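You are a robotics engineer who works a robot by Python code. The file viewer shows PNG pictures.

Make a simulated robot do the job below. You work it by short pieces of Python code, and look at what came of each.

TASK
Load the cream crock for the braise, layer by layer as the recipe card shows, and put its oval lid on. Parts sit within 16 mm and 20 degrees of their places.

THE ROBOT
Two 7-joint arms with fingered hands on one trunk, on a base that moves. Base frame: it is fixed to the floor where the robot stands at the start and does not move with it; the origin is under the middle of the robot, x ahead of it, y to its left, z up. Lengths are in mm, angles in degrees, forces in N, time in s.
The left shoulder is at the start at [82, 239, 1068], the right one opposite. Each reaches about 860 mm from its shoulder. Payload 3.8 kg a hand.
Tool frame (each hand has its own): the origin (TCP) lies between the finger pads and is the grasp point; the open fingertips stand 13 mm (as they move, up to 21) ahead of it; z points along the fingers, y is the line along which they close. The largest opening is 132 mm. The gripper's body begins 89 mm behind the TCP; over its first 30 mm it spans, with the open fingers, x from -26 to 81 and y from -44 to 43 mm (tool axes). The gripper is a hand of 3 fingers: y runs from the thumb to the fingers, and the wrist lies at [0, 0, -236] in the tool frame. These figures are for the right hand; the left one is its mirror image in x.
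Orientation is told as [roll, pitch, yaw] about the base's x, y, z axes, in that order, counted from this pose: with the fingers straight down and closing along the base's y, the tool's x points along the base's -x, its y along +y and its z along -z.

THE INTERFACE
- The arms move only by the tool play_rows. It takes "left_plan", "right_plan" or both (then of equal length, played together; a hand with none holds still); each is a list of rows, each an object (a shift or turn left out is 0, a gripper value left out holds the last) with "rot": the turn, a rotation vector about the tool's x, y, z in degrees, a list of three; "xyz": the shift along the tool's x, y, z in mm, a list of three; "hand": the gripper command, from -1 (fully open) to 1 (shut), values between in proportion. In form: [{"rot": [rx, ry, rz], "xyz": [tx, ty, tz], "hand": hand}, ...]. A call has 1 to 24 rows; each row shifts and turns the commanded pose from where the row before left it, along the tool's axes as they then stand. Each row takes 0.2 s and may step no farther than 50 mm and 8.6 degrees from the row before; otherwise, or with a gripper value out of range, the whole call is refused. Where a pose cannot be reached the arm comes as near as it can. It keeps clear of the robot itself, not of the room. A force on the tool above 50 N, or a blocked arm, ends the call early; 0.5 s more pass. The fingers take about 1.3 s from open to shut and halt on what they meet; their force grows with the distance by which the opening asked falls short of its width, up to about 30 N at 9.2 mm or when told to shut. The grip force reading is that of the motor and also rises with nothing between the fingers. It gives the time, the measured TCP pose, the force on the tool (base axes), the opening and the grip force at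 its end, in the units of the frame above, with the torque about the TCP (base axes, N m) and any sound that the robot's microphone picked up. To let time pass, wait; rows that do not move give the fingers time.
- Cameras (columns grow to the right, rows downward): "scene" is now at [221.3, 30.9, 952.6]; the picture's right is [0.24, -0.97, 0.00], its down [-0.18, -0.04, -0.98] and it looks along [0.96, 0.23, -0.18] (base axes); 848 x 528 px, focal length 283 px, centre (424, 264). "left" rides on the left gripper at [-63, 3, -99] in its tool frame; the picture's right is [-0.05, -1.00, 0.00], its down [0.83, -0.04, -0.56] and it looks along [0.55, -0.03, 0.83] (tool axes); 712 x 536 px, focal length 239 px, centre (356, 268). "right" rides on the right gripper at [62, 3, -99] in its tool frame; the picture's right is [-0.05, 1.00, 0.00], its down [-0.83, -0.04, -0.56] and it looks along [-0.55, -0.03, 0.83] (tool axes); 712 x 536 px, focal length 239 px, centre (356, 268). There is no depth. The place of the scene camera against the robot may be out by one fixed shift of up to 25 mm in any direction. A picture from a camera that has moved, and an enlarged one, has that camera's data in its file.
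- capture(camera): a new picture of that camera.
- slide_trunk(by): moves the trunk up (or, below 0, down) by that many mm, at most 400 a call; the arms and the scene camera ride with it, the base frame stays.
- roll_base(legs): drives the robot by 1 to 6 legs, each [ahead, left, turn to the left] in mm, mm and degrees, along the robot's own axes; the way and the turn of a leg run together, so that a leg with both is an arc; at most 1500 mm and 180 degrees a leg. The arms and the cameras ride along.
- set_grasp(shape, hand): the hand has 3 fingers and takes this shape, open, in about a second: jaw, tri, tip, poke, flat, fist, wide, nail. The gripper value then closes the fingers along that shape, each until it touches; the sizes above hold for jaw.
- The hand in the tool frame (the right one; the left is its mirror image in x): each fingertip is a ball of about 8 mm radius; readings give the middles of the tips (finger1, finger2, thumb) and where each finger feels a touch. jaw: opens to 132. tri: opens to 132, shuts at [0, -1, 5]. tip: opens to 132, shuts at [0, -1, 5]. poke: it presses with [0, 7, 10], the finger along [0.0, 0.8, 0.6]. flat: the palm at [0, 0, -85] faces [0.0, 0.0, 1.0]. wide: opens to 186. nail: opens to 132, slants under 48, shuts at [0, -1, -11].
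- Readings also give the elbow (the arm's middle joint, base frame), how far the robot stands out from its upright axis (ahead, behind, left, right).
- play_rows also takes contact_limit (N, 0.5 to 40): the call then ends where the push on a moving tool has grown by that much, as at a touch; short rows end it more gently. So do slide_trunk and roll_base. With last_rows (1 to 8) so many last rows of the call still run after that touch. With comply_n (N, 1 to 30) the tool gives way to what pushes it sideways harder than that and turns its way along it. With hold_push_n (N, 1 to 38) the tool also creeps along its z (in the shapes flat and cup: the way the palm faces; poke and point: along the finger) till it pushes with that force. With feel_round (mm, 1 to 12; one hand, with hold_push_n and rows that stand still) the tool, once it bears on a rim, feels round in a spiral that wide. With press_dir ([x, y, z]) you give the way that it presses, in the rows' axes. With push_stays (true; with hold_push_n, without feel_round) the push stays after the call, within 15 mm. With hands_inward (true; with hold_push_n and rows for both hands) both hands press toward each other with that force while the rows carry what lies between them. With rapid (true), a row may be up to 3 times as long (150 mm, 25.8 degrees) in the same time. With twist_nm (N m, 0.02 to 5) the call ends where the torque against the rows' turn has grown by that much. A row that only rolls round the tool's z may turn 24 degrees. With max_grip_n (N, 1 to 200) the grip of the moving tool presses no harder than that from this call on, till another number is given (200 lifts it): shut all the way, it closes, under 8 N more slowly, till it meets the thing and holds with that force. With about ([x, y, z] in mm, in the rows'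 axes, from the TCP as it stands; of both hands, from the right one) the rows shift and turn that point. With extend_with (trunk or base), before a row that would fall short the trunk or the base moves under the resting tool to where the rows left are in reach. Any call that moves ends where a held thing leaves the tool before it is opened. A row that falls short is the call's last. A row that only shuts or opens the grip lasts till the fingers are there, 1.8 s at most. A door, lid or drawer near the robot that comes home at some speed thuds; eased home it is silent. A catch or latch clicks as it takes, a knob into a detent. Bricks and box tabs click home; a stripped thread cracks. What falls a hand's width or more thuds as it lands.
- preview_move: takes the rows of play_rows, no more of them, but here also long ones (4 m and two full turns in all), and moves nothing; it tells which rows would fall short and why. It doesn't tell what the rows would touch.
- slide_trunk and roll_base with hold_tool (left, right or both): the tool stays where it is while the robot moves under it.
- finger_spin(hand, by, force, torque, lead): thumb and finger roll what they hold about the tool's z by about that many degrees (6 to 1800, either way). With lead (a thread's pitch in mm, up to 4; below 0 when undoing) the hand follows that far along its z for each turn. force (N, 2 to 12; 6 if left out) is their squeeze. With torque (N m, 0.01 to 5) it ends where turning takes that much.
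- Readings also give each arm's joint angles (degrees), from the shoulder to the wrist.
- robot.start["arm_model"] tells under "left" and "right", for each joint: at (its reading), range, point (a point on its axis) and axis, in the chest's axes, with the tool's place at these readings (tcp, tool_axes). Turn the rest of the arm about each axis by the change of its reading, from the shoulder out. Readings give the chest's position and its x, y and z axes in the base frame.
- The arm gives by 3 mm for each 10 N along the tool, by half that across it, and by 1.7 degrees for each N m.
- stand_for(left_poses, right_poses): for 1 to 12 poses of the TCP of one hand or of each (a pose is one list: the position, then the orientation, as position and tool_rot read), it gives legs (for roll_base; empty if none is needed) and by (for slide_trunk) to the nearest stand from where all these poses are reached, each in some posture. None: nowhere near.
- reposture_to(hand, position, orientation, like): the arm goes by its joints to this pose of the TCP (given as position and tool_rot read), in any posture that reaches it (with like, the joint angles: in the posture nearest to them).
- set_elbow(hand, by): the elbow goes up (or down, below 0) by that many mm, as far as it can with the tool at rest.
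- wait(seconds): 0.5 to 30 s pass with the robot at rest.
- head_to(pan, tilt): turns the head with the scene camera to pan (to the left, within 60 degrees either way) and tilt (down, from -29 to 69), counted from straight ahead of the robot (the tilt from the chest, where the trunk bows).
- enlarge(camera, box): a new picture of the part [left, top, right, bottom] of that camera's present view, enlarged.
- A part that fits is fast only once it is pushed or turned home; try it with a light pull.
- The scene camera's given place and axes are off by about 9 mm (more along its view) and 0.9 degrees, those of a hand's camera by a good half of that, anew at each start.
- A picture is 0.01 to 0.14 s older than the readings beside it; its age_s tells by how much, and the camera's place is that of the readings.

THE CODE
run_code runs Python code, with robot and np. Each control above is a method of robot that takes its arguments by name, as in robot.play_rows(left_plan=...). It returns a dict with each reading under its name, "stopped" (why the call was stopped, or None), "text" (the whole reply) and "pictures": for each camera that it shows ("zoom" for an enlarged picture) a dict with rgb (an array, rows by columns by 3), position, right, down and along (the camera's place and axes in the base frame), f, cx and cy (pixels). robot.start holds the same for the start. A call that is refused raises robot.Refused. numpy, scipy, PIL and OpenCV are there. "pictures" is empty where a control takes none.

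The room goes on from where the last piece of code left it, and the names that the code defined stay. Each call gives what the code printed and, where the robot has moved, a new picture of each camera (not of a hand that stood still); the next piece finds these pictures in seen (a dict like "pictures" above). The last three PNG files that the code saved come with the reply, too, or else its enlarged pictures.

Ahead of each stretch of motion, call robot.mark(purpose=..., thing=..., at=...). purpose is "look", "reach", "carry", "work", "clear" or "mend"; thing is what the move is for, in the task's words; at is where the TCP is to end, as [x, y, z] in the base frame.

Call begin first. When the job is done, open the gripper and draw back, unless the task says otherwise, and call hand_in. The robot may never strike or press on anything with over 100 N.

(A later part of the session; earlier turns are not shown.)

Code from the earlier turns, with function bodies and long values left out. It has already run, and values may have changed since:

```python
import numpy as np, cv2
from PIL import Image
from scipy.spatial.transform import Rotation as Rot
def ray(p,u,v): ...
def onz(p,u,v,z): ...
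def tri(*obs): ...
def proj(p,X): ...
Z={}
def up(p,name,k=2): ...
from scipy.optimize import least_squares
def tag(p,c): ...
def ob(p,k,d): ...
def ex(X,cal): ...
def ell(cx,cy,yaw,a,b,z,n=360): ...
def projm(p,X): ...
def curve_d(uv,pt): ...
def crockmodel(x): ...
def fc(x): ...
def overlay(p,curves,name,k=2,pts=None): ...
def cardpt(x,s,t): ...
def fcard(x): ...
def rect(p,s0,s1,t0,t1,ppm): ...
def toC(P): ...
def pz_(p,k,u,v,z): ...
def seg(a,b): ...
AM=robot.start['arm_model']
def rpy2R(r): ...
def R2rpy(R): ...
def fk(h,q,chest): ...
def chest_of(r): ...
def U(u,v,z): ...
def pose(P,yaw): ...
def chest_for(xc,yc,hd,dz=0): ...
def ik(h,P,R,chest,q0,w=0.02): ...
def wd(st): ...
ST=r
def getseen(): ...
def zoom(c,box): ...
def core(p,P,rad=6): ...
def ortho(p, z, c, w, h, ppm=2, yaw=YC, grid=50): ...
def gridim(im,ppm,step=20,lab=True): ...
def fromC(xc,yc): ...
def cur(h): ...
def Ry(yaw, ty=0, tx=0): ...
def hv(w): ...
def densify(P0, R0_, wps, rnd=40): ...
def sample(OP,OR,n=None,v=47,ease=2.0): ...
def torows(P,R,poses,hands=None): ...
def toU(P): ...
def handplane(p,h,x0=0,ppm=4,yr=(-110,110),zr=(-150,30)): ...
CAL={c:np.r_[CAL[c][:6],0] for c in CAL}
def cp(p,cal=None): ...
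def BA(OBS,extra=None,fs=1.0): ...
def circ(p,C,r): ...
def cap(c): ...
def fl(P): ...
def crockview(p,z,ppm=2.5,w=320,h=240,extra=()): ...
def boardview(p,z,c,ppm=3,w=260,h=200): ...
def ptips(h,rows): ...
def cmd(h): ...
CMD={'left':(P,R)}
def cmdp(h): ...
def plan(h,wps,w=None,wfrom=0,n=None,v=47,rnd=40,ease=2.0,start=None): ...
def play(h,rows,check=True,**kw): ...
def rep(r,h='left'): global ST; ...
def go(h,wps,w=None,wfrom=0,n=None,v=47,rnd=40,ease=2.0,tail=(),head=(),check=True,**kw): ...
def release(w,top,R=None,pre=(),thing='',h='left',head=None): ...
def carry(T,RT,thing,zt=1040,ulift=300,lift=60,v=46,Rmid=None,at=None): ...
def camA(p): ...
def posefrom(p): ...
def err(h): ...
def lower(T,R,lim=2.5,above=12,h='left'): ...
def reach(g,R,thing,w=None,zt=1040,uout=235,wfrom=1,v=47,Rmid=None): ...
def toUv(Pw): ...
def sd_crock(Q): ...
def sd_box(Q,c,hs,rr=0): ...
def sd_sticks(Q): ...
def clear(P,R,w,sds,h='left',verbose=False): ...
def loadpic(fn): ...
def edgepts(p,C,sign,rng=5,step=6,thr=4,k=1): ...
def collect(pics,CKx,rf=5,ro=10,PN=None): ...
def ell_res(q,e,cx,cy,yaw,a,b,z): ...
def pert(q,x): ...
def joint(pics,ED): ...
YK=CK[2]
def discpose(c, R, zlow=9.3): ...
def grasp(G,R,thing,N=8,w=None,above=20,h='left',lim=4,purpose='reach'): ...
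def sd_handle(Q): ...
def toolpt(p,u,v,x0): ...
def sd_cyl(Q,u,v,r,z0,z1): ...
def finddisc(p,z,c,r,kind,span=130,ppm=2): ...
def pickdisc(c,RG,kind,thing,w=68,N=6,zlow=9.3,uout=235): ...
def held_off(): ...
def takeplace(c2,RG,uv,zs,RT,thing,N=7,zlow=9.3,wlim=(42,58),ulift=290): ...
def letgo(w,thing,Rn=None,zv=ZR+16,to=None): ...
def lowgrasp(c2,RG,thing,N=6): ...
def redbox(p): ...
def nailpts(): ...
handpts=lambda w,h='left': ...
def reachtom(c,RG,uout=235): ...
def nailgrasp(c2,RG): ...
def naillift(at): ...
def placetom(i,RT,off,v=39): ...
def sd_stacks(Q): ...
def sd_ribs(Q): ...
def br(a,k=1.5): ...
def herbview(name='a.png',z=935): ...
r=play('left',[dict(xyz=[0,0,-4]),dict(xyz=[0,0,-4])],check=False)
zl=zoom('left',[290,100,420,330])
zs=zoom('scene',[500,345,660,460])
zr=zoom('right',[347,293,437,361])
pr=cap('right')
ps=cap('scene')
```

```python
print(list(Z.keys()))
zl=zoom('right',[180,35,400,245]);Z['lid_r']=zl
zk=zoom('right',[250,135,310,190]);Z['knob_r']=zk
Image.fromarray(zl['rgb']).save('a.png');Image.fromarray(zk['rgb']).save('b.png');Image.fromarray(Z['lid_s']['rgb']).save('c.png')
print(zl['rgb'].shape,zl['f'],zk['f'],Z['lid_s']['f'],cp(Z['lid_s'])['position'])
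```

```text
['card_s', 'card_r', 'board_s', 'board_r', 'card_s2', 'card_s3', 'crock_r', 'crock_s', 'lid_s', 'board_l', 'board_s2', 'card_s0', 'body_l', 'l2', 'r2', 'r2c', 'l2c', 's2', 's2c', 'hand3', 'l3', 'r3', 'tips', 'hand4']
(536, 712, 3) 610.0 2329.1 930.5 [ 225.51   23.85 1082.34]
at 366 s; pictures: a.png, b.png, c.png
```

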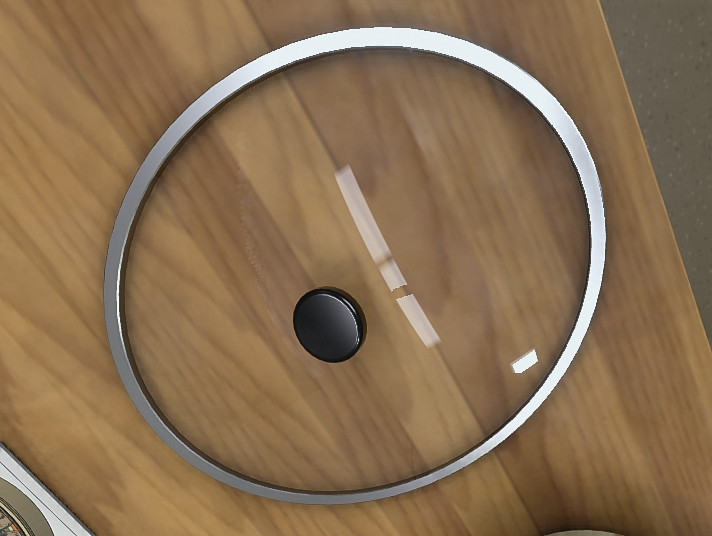

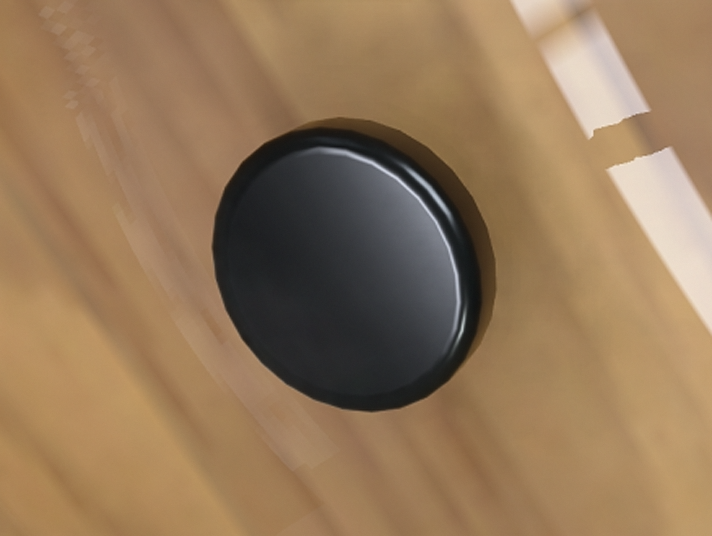

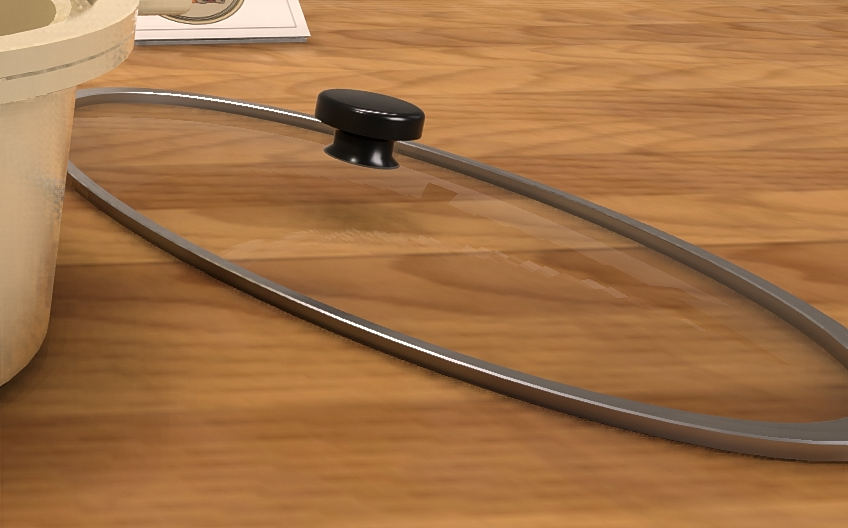

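```python
zl=Z['lid_r'];zk=Z['knob_r'];zs=Z['lid_s']
# knob silhouette from right zoom
g=zk['rgb'].astype(float);m=(g[...,0]-g[...,2]<12)&(g.mean(2)<200)
from scipy import ndimage as ndi
lab,n=ndi.label(m);k=lab[270,340];m=ndi.binary_fill_holes(lab==k)
cs=max(cv2.findContours(m.astype(np.uint8),cv2.RETR_EXTERNAL,cv2.CHAIN_APPROX_NONE)[0],key=len)[:,0]+.5
print(cs.mean(0))
g=zs['rgb'].astype(float);m2=(g[...,0]-g[...,2]<15)&(g.mean(2)<200);m2[:, :300]=0;m2[:,440:]=0
Image.fromarray(cv2.resize(zs['rgb'][60:200,290:460],None,fx=6,fy=6,interpolation=cv2.INTER_CUBIC)).save('a.png')
K,e=tri((cp(zk),*cs.mean(0)),(cp(zs),370,115));print(K,e)
for z in [900,905,910,915]:
    P=np.array([onz(cp(zk),u,v,z) for u,v in cs[::5]]);(cx,cy),(d1,d2),an=cv2.fitEllipse(P[:,:2].astype(np.float32));print(z,cx,cy,d1,d2)
# rim outer edge
g=zl['rgb'].astype(float);m=(g[...,0]-g[...,2]<15)&(g.mean(2)>70);lab,n=ndi.label(m);k=lab[38,380];m=ndi.binary_fill_holes(lab==k)
co=max(cv2.findContours(m.astype(np.uint8),cv2.RETR_EXTERNAL,cv2.CHAIN_APPROX_NONE)[0],key=len)[:,0]+.5
print(len(co),m.sum())
for z in [866,870,874,878]:
    s=least_squares(lambda x:ell_res(cp(zl),co[::4],*x,z),[715,-290,107,155,115],loss='soft_l1');print(z,s.x,np.std(s.fun))
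```

```text
[347.62 270.21]
[ 719.03 -293.37  914.27] [0.2, 0.2]
900 723.5529174804688 -291.267578125 36.61979675292969 37.0854377746582
905 721.9686279296875 -291.8716125488281 36.1069450378418 36.56605911254883
910 720.38427734375 -292.4756164550781 35.594093322753906 36.04668426513672
915 718.7999267578125 -293.07965087890625 35.081233978271484 35.52730178833008
1386 187397
866 [ 718.4  -293.11  106.39  155.44  114.06] 0.20747143787873604
870 [ 717.3  -293.54  106.39  153.85  112.89] 0.20534710512962856
874 [ 716.2  -293.96  106.39  152.26  111.73] 0.20322285237469806
878 [ 715.09 -294.38  106.39  150.67  110.56] 0.20109867799507178
at 366 s; pictures: a.png
```

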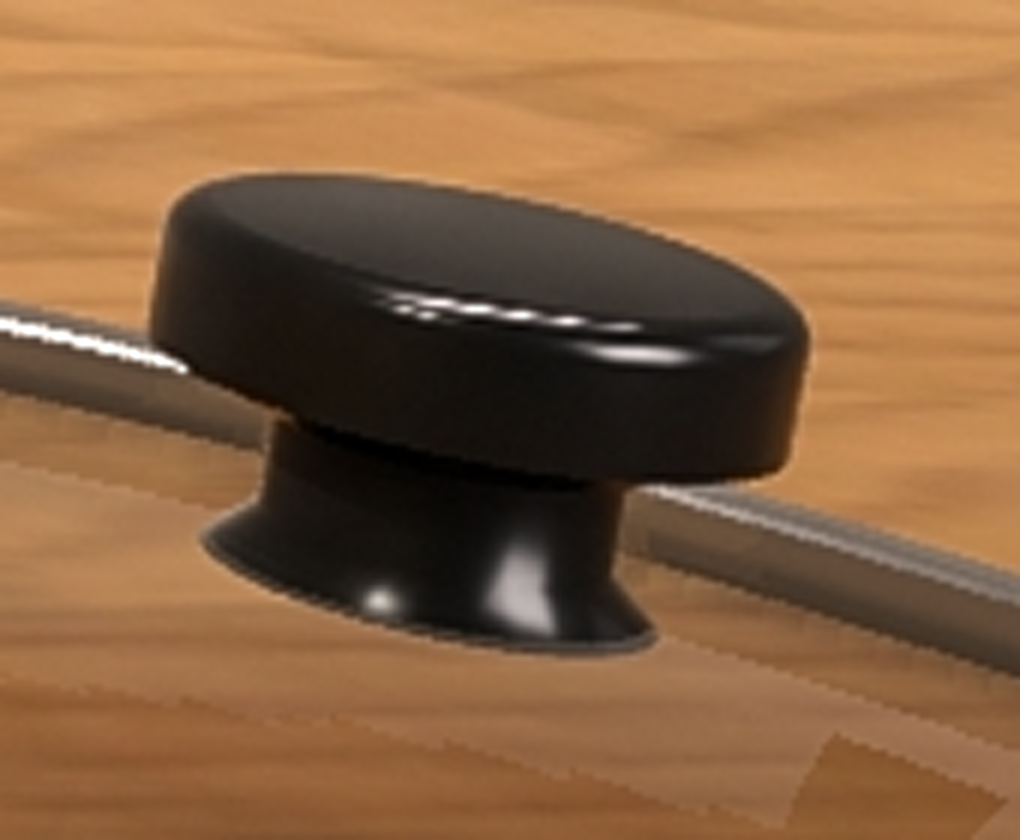

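```python
def crop_overlay(p,curves,box,k,name,cols=None):
    a=cv2.resize(p['rgb'][box[1]:box[3],box[0]:box[2]],None,fx=k,fy=k,interpolation=cv2.INTER_CUBIC).copy();q=cp(p)
    for i,C in enumerate(curves):
        uv=(projm(q,np.asarray(C,float))-box[:2])*k
        cv2.polylines(a,[(uv*8).astype(np.int32)],True,(cols[i] if cols else (0,255,255)),1,cv2.LINE_AA,3)
    Image.fromarray(a).save(name)
kx,ky=718.8,-293.2
crop_overlay(zs,[ell(kx,ky,0,16,16,920.5),ell(kx,ky,0,17.5,17.5,918.5),ell(kx,ky,0,17.5,17.5,908.5),ell(kx,ky,0,9.5,9.5,901),ell(kx,ky,0,12.3,12.3,894)],[290,60,460,200],6,'a.png')
crop_overlay(zs,[ell(718,-293.3,106.39,154,113,866),ell(718,-293.3,106.39,154,113,873),ell(718,-293.3,106.39,145,104,873)],[0,0,848,528],2,'b.png')
```

```text
at 366 s; pictures: a.png, b.png
```

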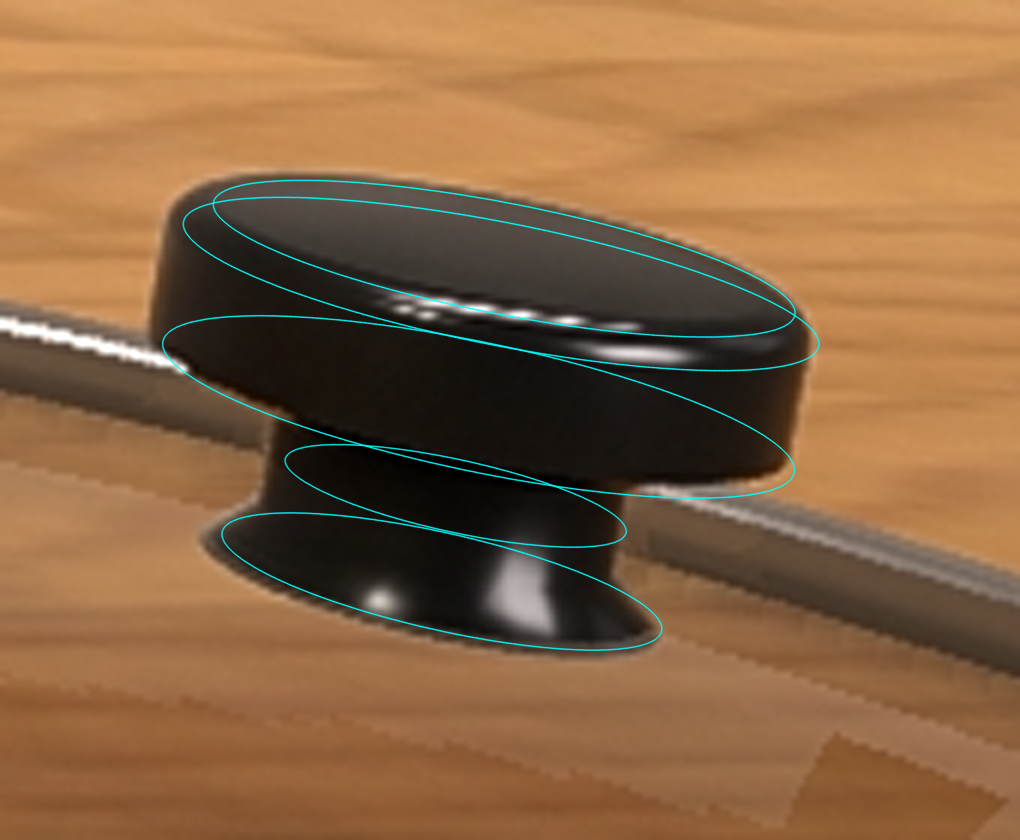

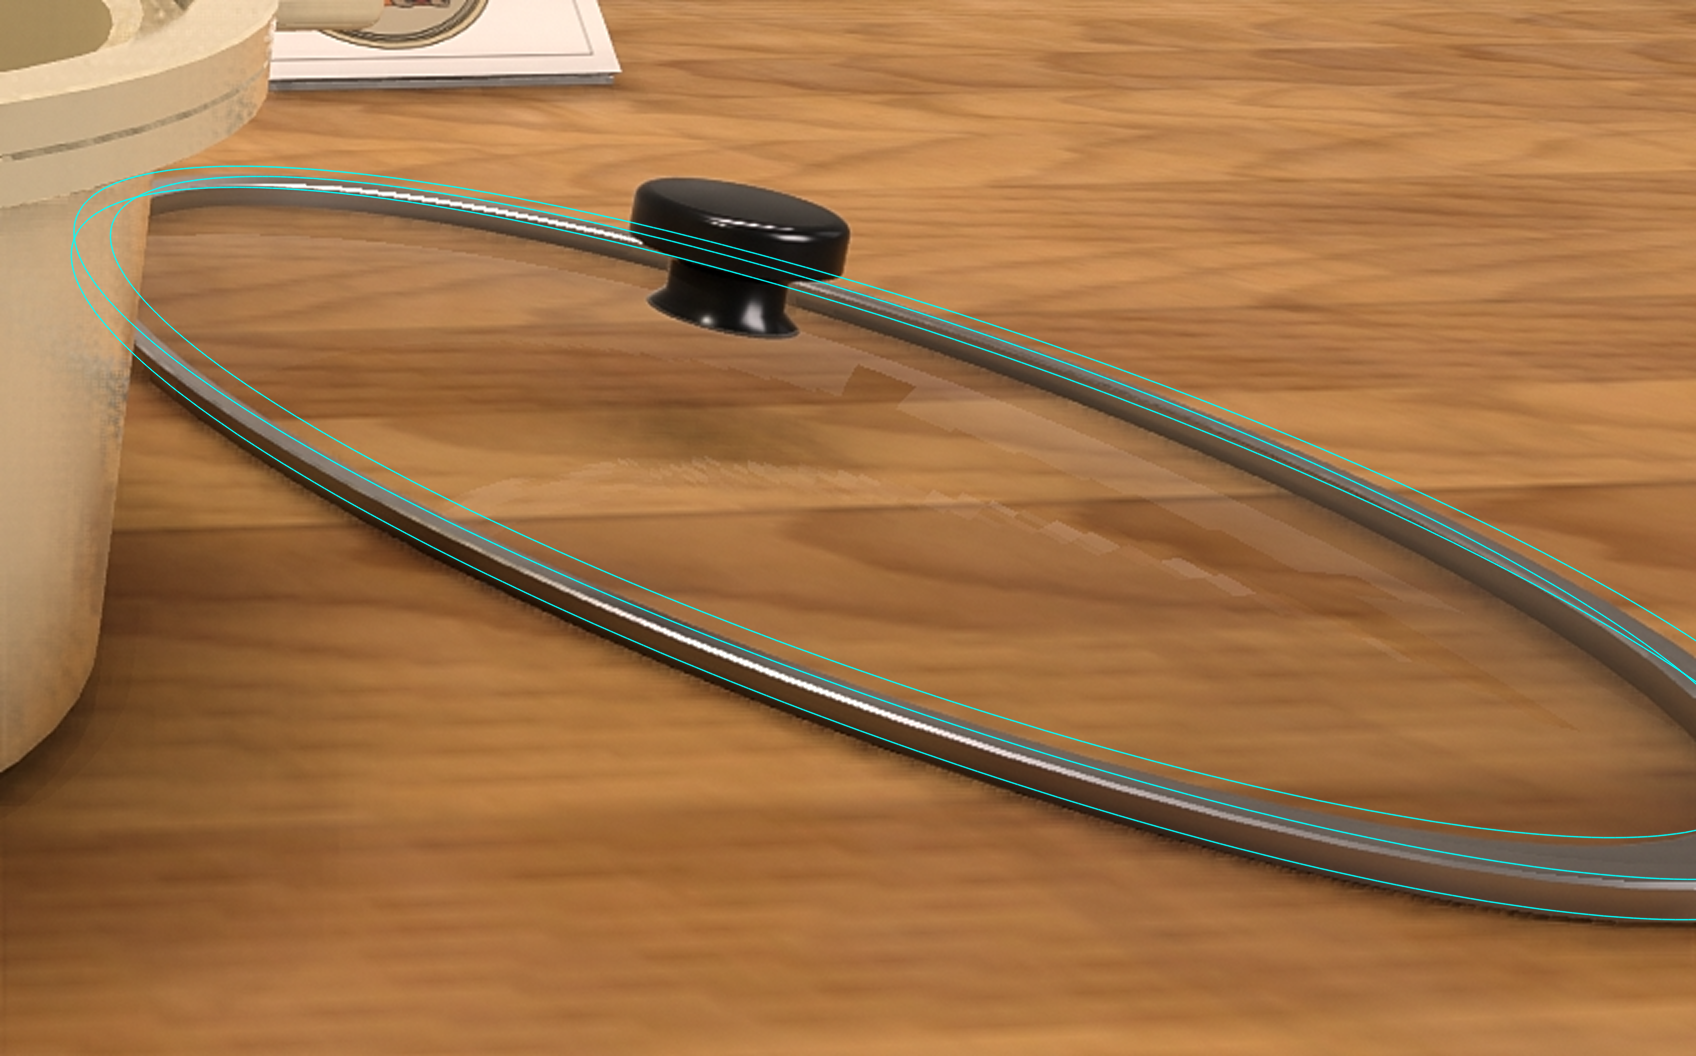

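```python
KN=np.array([718.7,-293.2,909.5])
print(np.array(AM['right']['range']))
ch=chest_of(ST);q0=np.array([100,77,-68,87,106,-106,-137.])
for yaw in [76,66,56,46]:
    q,e=ik('right',KN,Ry(yaw),ch,q0);q2,e2=ik('right',np.array([603,25,1040.]),Ry(yaw-90),ch,q);q3,e3=ik('right',np.array([718,-293,1080.]),Ry(yaw),ch,q)
    print(yaw,q.round(),round(e,1),q3.round(),round(e3,1),q2.round(),round(e2,1))
print(handpts(30,'right')[:40].round(1))
print(cmdp('right'),cur('right'))
print(ST['text'])
```

```text
[[ -66.  170.]
 [ -23.  147.]
 [-147.  147.]
 [   2.  144.]
 [-164.  164.]
 [-115.  115.]
 [-172.  172.]]
76 [  81.   60.  -76.   65.   94.  -81. -145.] 0.0 [  96.   63.  -73.   61.   98.  -99. -147.] 0.0 [107.  42. -82.  93. 106. -85.  -5.] 0.0
66 [  81.   60.  -76.   65.   94.  -81. -135.] 0.0 [  96.   63.  -73.   61.   98.  -99. -137.] 0.0 [108.  42. -83.  93. 106. -85.   5.] 0.0
56 [  81.   60.  -76.   65.   94.  -81. -125.] 0.0 [  96.   63.  -73.   61.   98.  -99. -127.] 0.0 [108.  42. -83.  93. 106. -85.  15.] 0.0
46 [  81.   60.  -76.   65.   94.  -81. -115.] 0.0 [  96.   63.  -73.   61.   98.  -99. -117.] 0.0 [108.  42. -83.  93. 106. -85.  25.] 0.0
[[ 12.   23.4   5.    8.2]
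 [ 12.   27.    0.5   8.4]
 [ 12.   30.5  -4.    8.6]
 [ 12.   34.1  -8.5   8.8]
 [ 12.   37.6 -13.    9. ]
 [ 12.   37.6 -13.   10. ]
 [ 12.   40.3 -21.2  10.1]
 [ 12.   42.9 -29.3  10.2]
 [ 12.   45.6 -37.4  10.4]
 [ 12.   48.3 -45.5  10.5]
 [ 12.   48.3 -45.5  11. ]
 [ 12.   43.9 -56.1  11.1]
 [ 12.   39.6 -66.8  11.2]
 [ 12.   35.3 -77.4  11.4]
 [ 12.   31.  -88.   11.5]
 [-12.   23.4   5.    8.2]
 [-12.   27.    0.5   8.4]
 [-12.   30.5  -4.    8.6]
 [-12.   34.1  -8.5   8.8]
 [-12.   37.6 -13.    9. ]
 [-12.   37.6 -13.   10. ]
 [-12.   40.3 -21.2  10.1]
 [-12.   42.9 -29.3  10.2]
 [-12.   45.6 -37.4  10.4]
 [-12.   48.3 -45.5  10.5]
 [-12.   48.3 -45.5  11. ]
 [-12.   43.9 -56.1  11.1]
 [-12.   39.6 -66.8  11.2]
 [-12.   35.3 -77.4  11.4]
 [-12.   31.  -88.   11.5]
 [  0.  -23.4   4.    8.2]
 [  0.  -25.5  -1.    8.4]
 [  0.  -27.5  -6.    8.6]
 [  0.  -29.6 -11.    8.8]
 [  0.  -31.7 -16.    9. ]
 [  0.  -31.7 -16.   10. ]
 [  0.  -36.1 -23.4  10.1]
 [  0.  -40.5 -30.8  10.2]
 [  0.  -44.9 -38.1  10.4]
 [  0.  -49.3 -45.5  10.5]]
(array([ 622.77, -270.21, 1149.55]), array([[-0.14, -0.99, -0.  ],
       [-0.99,  0.14,  0.  ],
       [-0.  ,  0.  , -1.  ]])) (array([ 623.3, -269.7, 1149.3]), array([[-0.14, -0.99, -0.  ],
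       [-0.99,  0.14,  0.  ],
       [ 0.  ,  0.  , -1.  ]]))
t: 366.3
left_position: [606.2, 20.8, 953.5]
left_tool_rot: [-2.0, -0.2, 16.2]
left_ft_force: [0.3, -0.3, 0.0]
left_torque: [0.01, 0.0, 0.03]
left_gripper_width: 0.0
left_grip_force: 6.1
left_shape: jaw
left_fingertips: [[-11.6, 1.5, 5.3], [12.3, 4.4, 3.0], [0.3, -4.6, 3.3]]
left_joint angles: [100.2, 27.2, -82.4, 83.6, -83.5, 79.9, 2.6]
left_elbow: [505.0, 310.2, 1228.0]
right_position: [623.3, -269.7, 1149.3]
right_tool_rot: [0.2, 0.0, 81.8]
right_ft_force: [-0.2, -1.3, -0.7]
right_torque: [0.0, -0.01, 0.01]
right_gripper_width: 132.0
right_grip_force: 0.1
right_shape: jaw
right_fingertips: [[12.1, 74.5, 4.8], [-11.7, 74.0, 4.4], [0.4, -74.6, 3.6]]
right_joint angles: [99.9, 76.9, -68.0, 87.1, 106.0, -105.7, -136.8]
right_elbow: [371.8, -412.1, 1298.8]
left joints allow a turn about the tool's z of: [170.0, -170.0]
trunk travel left (down, up): [-482.0, 0.0]
robot x, y, heading: [159.7, 66.5, -0.1]
stands out: [553.0, 280.0, 318.0, 545.0]
chest position: [138.0, 65.8, 1183.4]
chest axes: [[0.9927, -0.0025, -0.1202], [0.0025, 1.0, 0.0], [0.1202, -0.0003, 0.9928]]
head pan, tilt: [13.7, 10.5]
stops so far: 1
at 366 s; pictures: scene
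```

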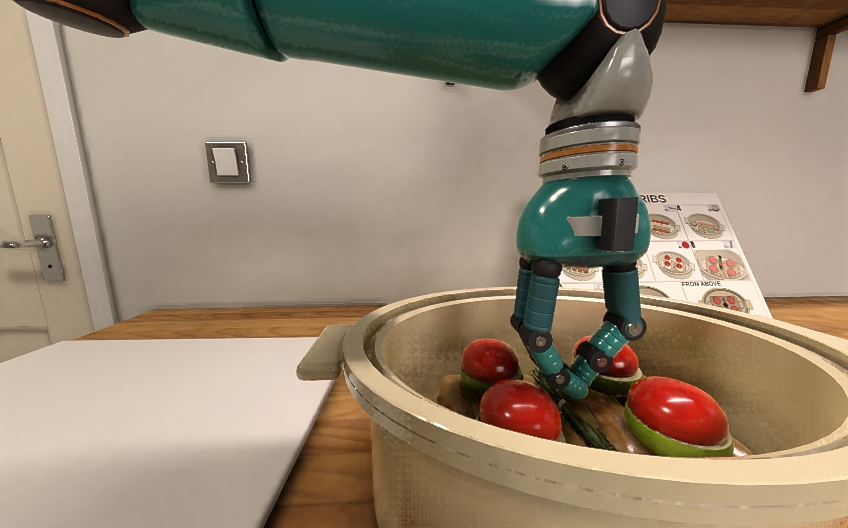

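```python
P,R=cmdp('left');T=U(320,0,1115)
print(ik('left',T,Ry(70),ch,np.array([100.2,27.2,-82.4,83.6,-83.5,79.9,2.6])))
robot.mark(purpose='clear',thing='herb bundle',at=fl(T))
wps=[(P+[0,0,70],R),(U(60,0,1085),Ry(25)),(T,Ry(70))]
rows=plan('left',wps,w=132,wfrom=5,v=42,rnd=30)
print(len(rows),[np.round(x['xyz']).tolist() for x in rows])
r=play('left',rows)
r=robot.head_to(pan=-18,tilt=20)
```

```text
(array([108.49,  86.73, -78.5 , 119.33, -64.93,  93.34,  36.54]), np.float64(0.011440258922144316))
12 [[0.0, -1.0, -16.0], [0.0, -1.0, -32.0], [0.0, 14.0, -37.0], [-0.0, 28.0, -29.0], [-3.0, 34.0, -20.0], [-8.0, 39.0, -6.0], [-12.0, 38.0, -5.0], [-17.0, 36.0, -5.0], [-21.0, 34.0, -5.0], [-25.0, 31.0, -5.0], [-23.0, 22.0, -4.0], [-12.0, 10.0, -2.0]]
t 369.3 pos [512.1, 334.0, 1116.5] uv [322.3  -0.3] rot [-0.2, 0.1, 69.9] F [0.8, 0.2, -0.4] w 130.4 g 0.0 q [107  87 -76 120 -65  94  36] touch None
at 371 s; pictures: scene, left
```

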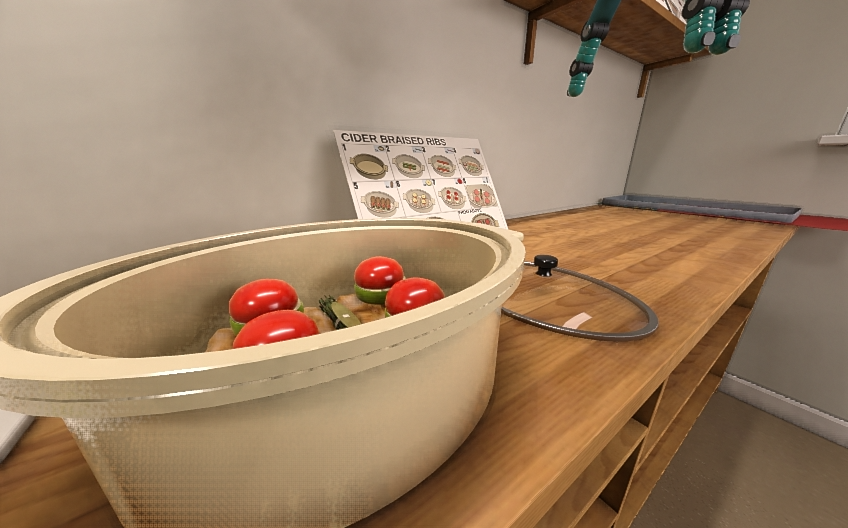

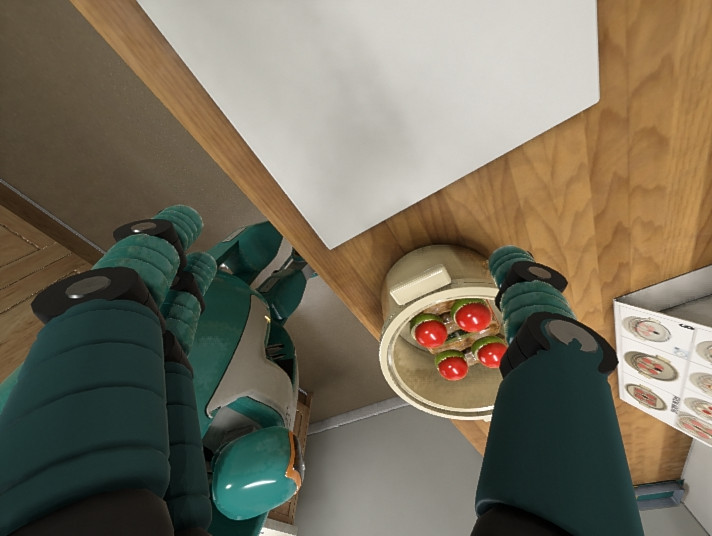

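```python
a=zoom('scene',[280,270,400,345]);b=zoom('right',[330,275,460,375]);c=zoom('left',[400,290,520,390])
Z['fin_s'],Z['fin_r'],Z['fin_l']=a,b,c
Image.fromarray(a['rgb']).save('a.png');Image.fromarray(b['rgb']).save('b.png');Image.fromarray(c['rgb']).save('c.png')
```

```text
at 371 s; pictures: a.png, b.png, c.png
```

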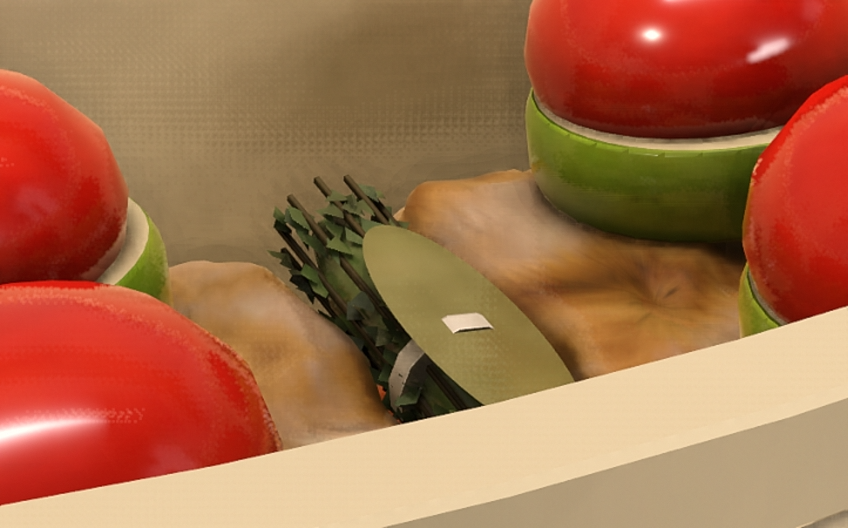

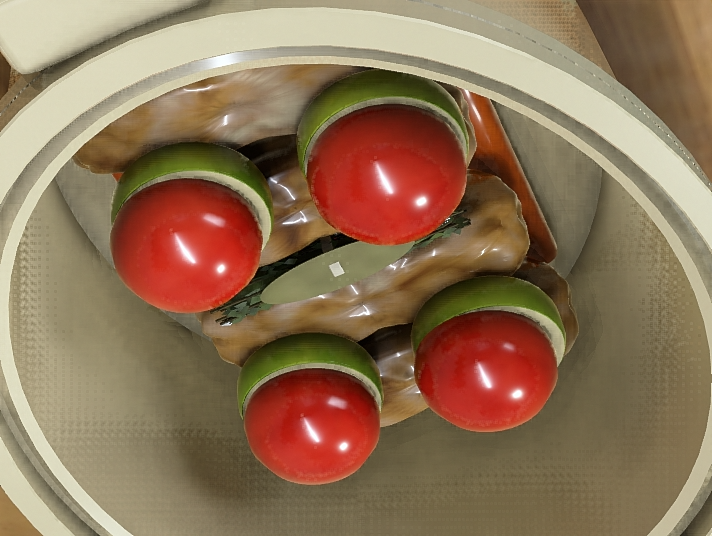

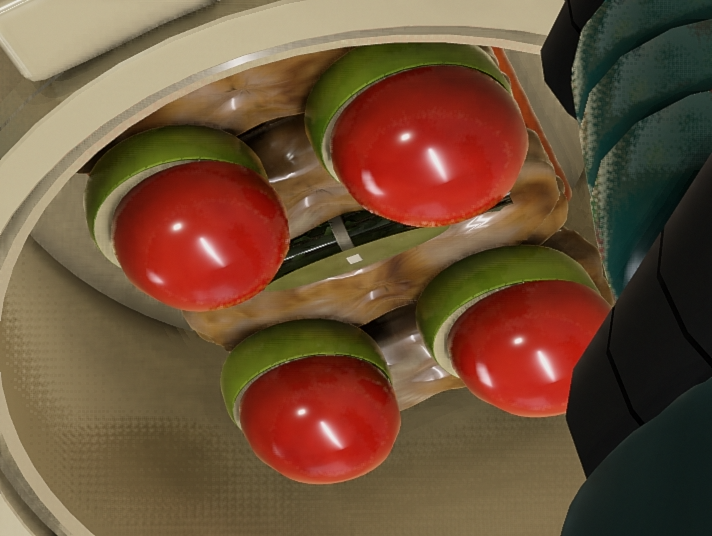

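```python
H0=U(-3,2,940)
def zc(c,P,hw):
    p=cap(c);u,v=proj(cp(p),P);k=p['rgb'].shape[0]/p['rgb'].shape[1]
    return zoom(c,[int(u-hw),int(v-hw*k),int(u+hw),int(v+hw*k)])
hr=zc('right',H0,24);hl=zc('left',H0,24);hs=Z['fin_s']
Image.fromarray(cv2.resize(hr['rgb'],None,fx=2,fy=2,interpolation=cv2.INTER_CUBIC)).save('a.png');Image.fromarray(cv2.resize(hl['rgb'],None,fx=2,fy=2,interpolation=cv2.INTER_CUBIC)).save('b.png')
for p in (hr,hl,hs): print(toU(cp(p)['position']),cp(p)['position'][2])
```

```text
[-346.75  -93.97] 1257.1191589606233
[369.29  33.14] 1209.232255553887
[  65.32 -221.17] 1062.6627095971705
at 371 s; pictures: a.png, b.png
```

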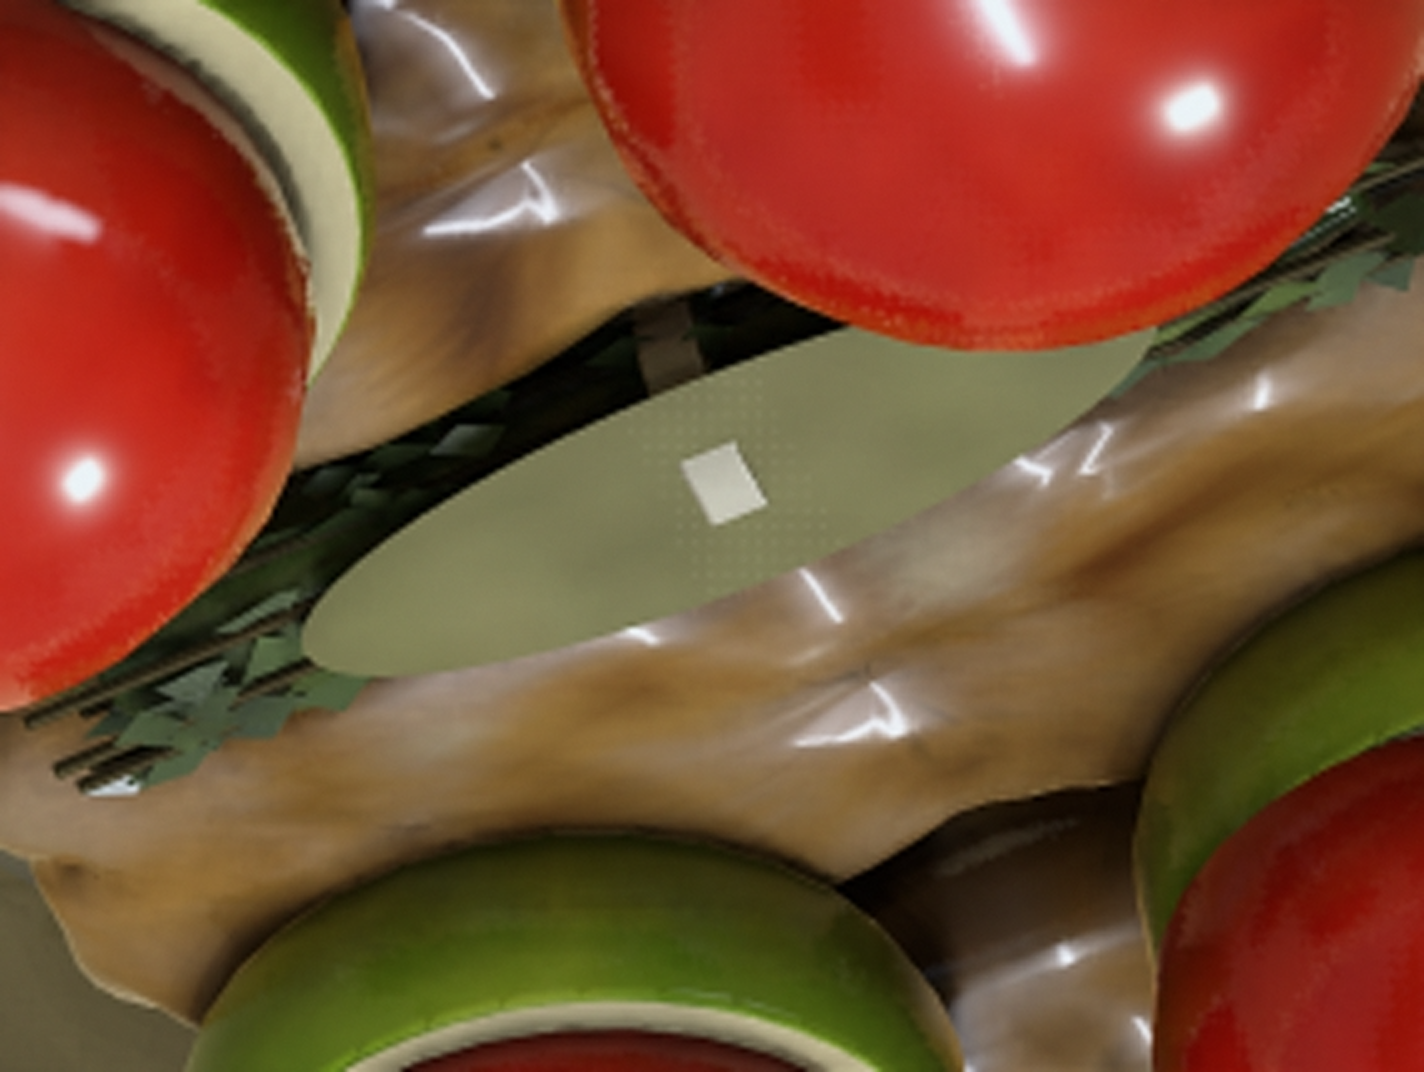

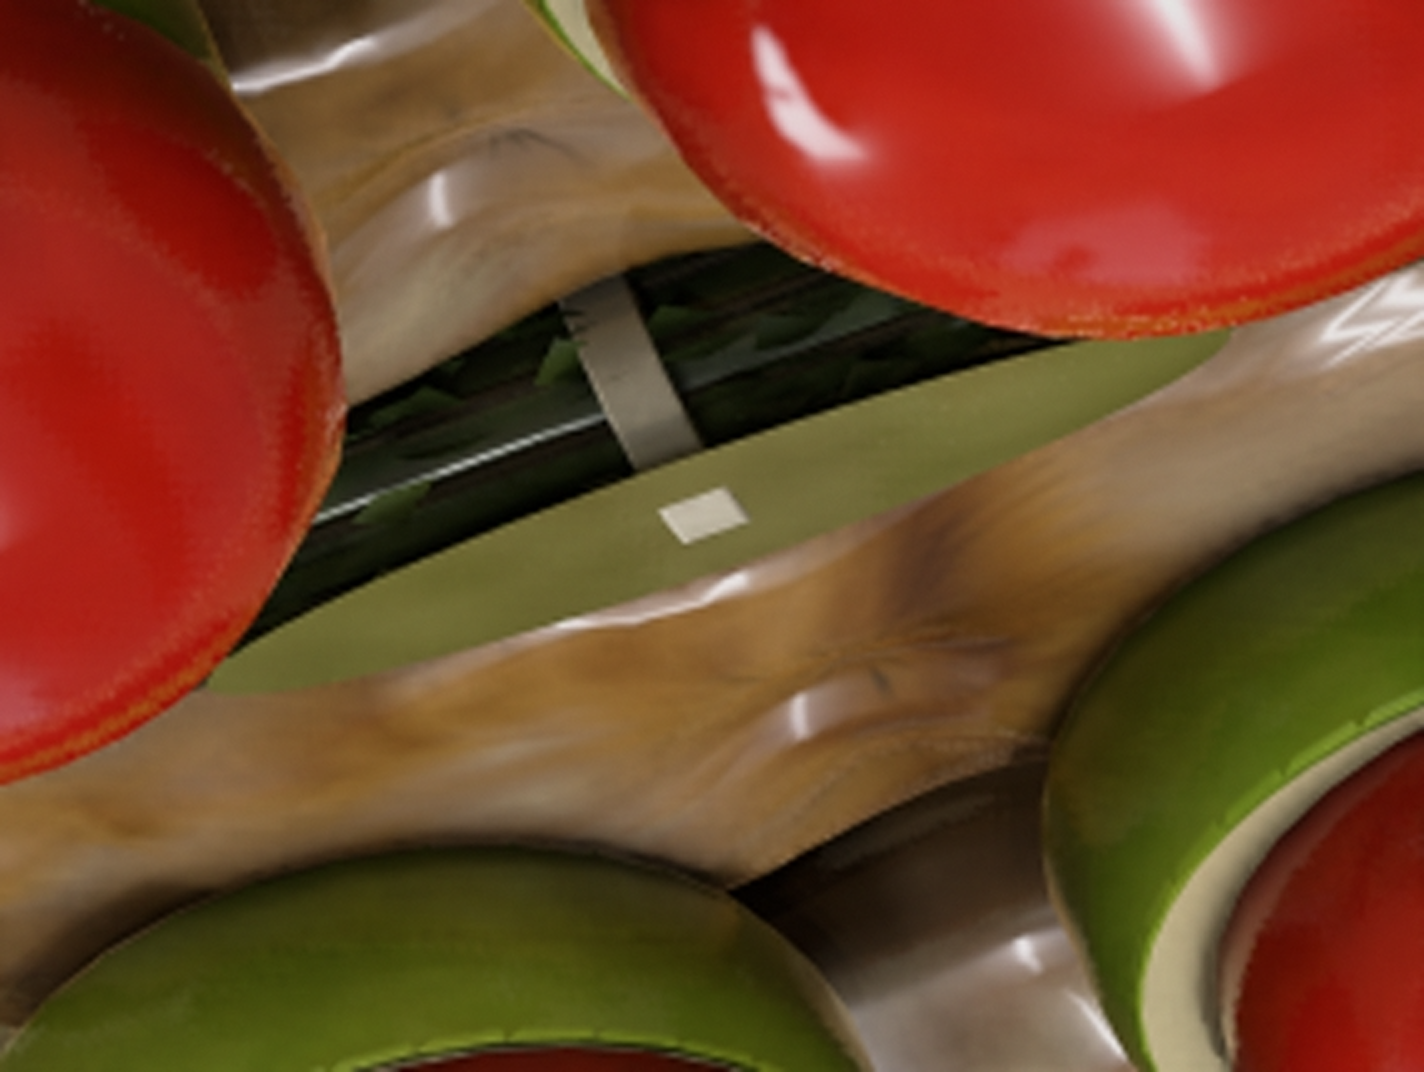

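```python
er=np.array([(302,636),(330,588),(400,538),(500,473),(600,418),(700,375),(830,329),(1150,345),(1115,393),(1020,457),(900,523),(800,570),(700,608),(600,637),(500,662),(400,676),(330,670)])/2
el=np.array([(235,657),(300,615),(400,567),(500,527),(600,487),(700,451),(800,418),(900,386),(1000,357),(1060,343),(1226,343),(1180,381),(1100,421),(1000,464),(900,505),(800,543),(700,579),(600,609),(500,640),(400,670),(300,690),(240,693)])/2
es=np.array([(363,245),(378,225),(410,230),(450,254),(500,292),(540,335),(572,379),(480,403),(440,371),(400,327),(372,283)])*1.0
def leaf(x,n=400):
    u,v,z,yaw,roll,pit,a,b=x[:8];t=np.linspace(0,2*np.pi,n)
    Rm=Rot.from_euler('ZYX',[YK+yaw,pit,roll],degrees=True).as_matrix()
    return U(u,v,z)+np.c_[a*np.cos(t),b*np.sin(t),0*t]@Rm.T
def dist(uv,e):
    A=uv[:-1];B=uv[1:];d=B-A;t=np.clip(((e[:,None]-A)*d).sum(2)/(d*d).sum(1),0,1);Q=A+t[...,None]*d;D=np.linalg.norm(e[:,None]-Q,axis=2);j=D.argmin(1);i=np.arange(len(e))
    sg=np.sign(d[j,0]*(e-Q[i,j])[:,1]-d[j,1]*(e-Q[i,j])[:,0]);return D[i,j]*sg
def f(x,use):
    C=leaf(x);o=[dist(projm(cp(hr),C)+x[8:10],er),dist(projm(cp(hl),C),el)]
    if use:o.append(dist(projm(cp(hs),C)+x[10:12],es))
    return np.r_[np.concatenate(o),x[8:12]*0.03]
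for use in (0,1):
    s=least_squares(f,[-4,2,942,0,14,0,32,9,0,0,0,0],args=(use,));print(s.x.round(2),np.std(s.fun))
```

```text
[ -6.14   2.16 935.06   1.6   12.5   -2.32  30.43   8.1   20.24  10.61
   0.     0.  ] 0.8174746159358781
[ -3.34   2.28 937.09   1.55  12.67  -2.39  30.34   8.1   10.58 -14.62
   8.83  24.56] 0.9405141381223107
at 371 s; pictures: none, as the robot has not moved
```

```python
RG=Ry(72)
robot.mark(purpose='reach',thing='oval lid',at=fl(KN))
r=go('right',[(KN+[-8,2,110],RG),(KN+[0,0,38],RG)],w=58,v=40,rnd=40,ease=2)
```

```text
t 372.7 pos [717.5, -291.0, 947.6] uv [-335.2   21.1] rot [0.2, -0.1, 72.2] F [0.0, 0.0, -0.2] w 57.6 g 0.1 q [  84   61  -76   66   95  -85 -140] touch None
at 373 s; pictures: scene, right
```

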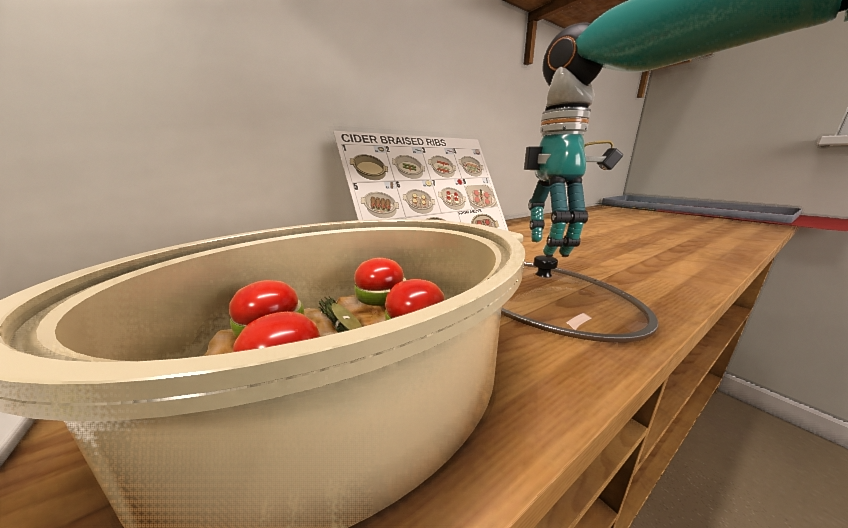

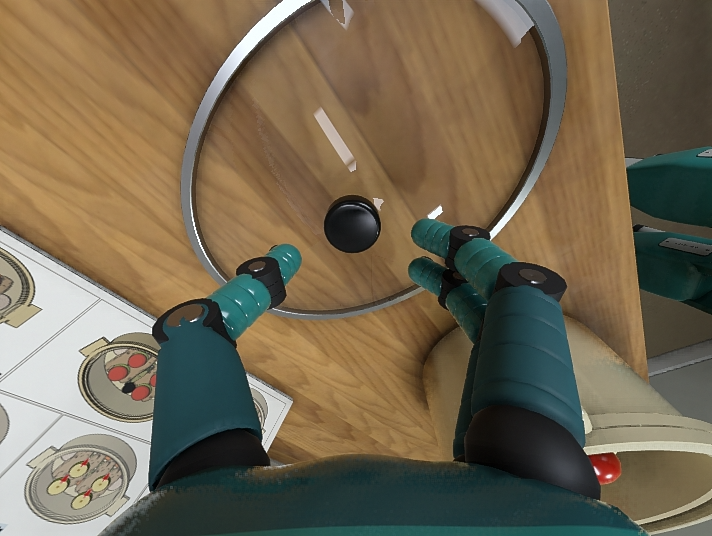

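```python
a=zoom('scene',[500,215,600,290]);b=zoom('right',[300,180,410,265]);pr2=cap('right');Z['k2s'],Z['k2r'],Z['lid_r2']=a,b,pr2
kx,ky=718.7,-293.2
KC=lambda kx,ky,dz=0:[ell(kx,ky,0,16,16,921+dz),ell(kx,ky,0,17.5,17.5,919+dz),ell(kx,ky,0,17.5,17.5,909+dz),ell(kx,ky,0,12.5,12.5,894+dz)]
P,R=cur('right');tips=np.array(ST['right_fingertips']);print(tips)
def sph(c,p,r=8.2):
    d=c-cp(p)['position'];d/=np.linalg.norm(d);e1=np.cross(d,[0,0,1.]);e1/=np.linalg.norm(e1);e2=np.cross(d,e1);t=np.linspace(0,2*np.pi,40)
    return c+r*(np.outer(np.cos(t),e1)+np.outer(np.sin(t),e2))
crop_overlay(a,KC(kx,ky)+[sph(P+R@t,a) for t in tips],[0,0,848,528],2,'a.png')
crop_overlay(b,KC(kx,ky),[0,0,712,536],2,'b.png')
crop_overlay(pr2,[sph(P+R@t,pr2) for t in tips]+[ell(718,-293.3,106.39,154,113,872),ell(718,-293.3,106.39,154,113,865)],[0,0,712,536],2,'c.png')
```

```text
[[ 11.6  36.7   5.1]
 [-12.   37.4   5.2]
 [ -0.7 -38.    3.8]]
at 373 s; pictures: a.png, b.png, c.png
```

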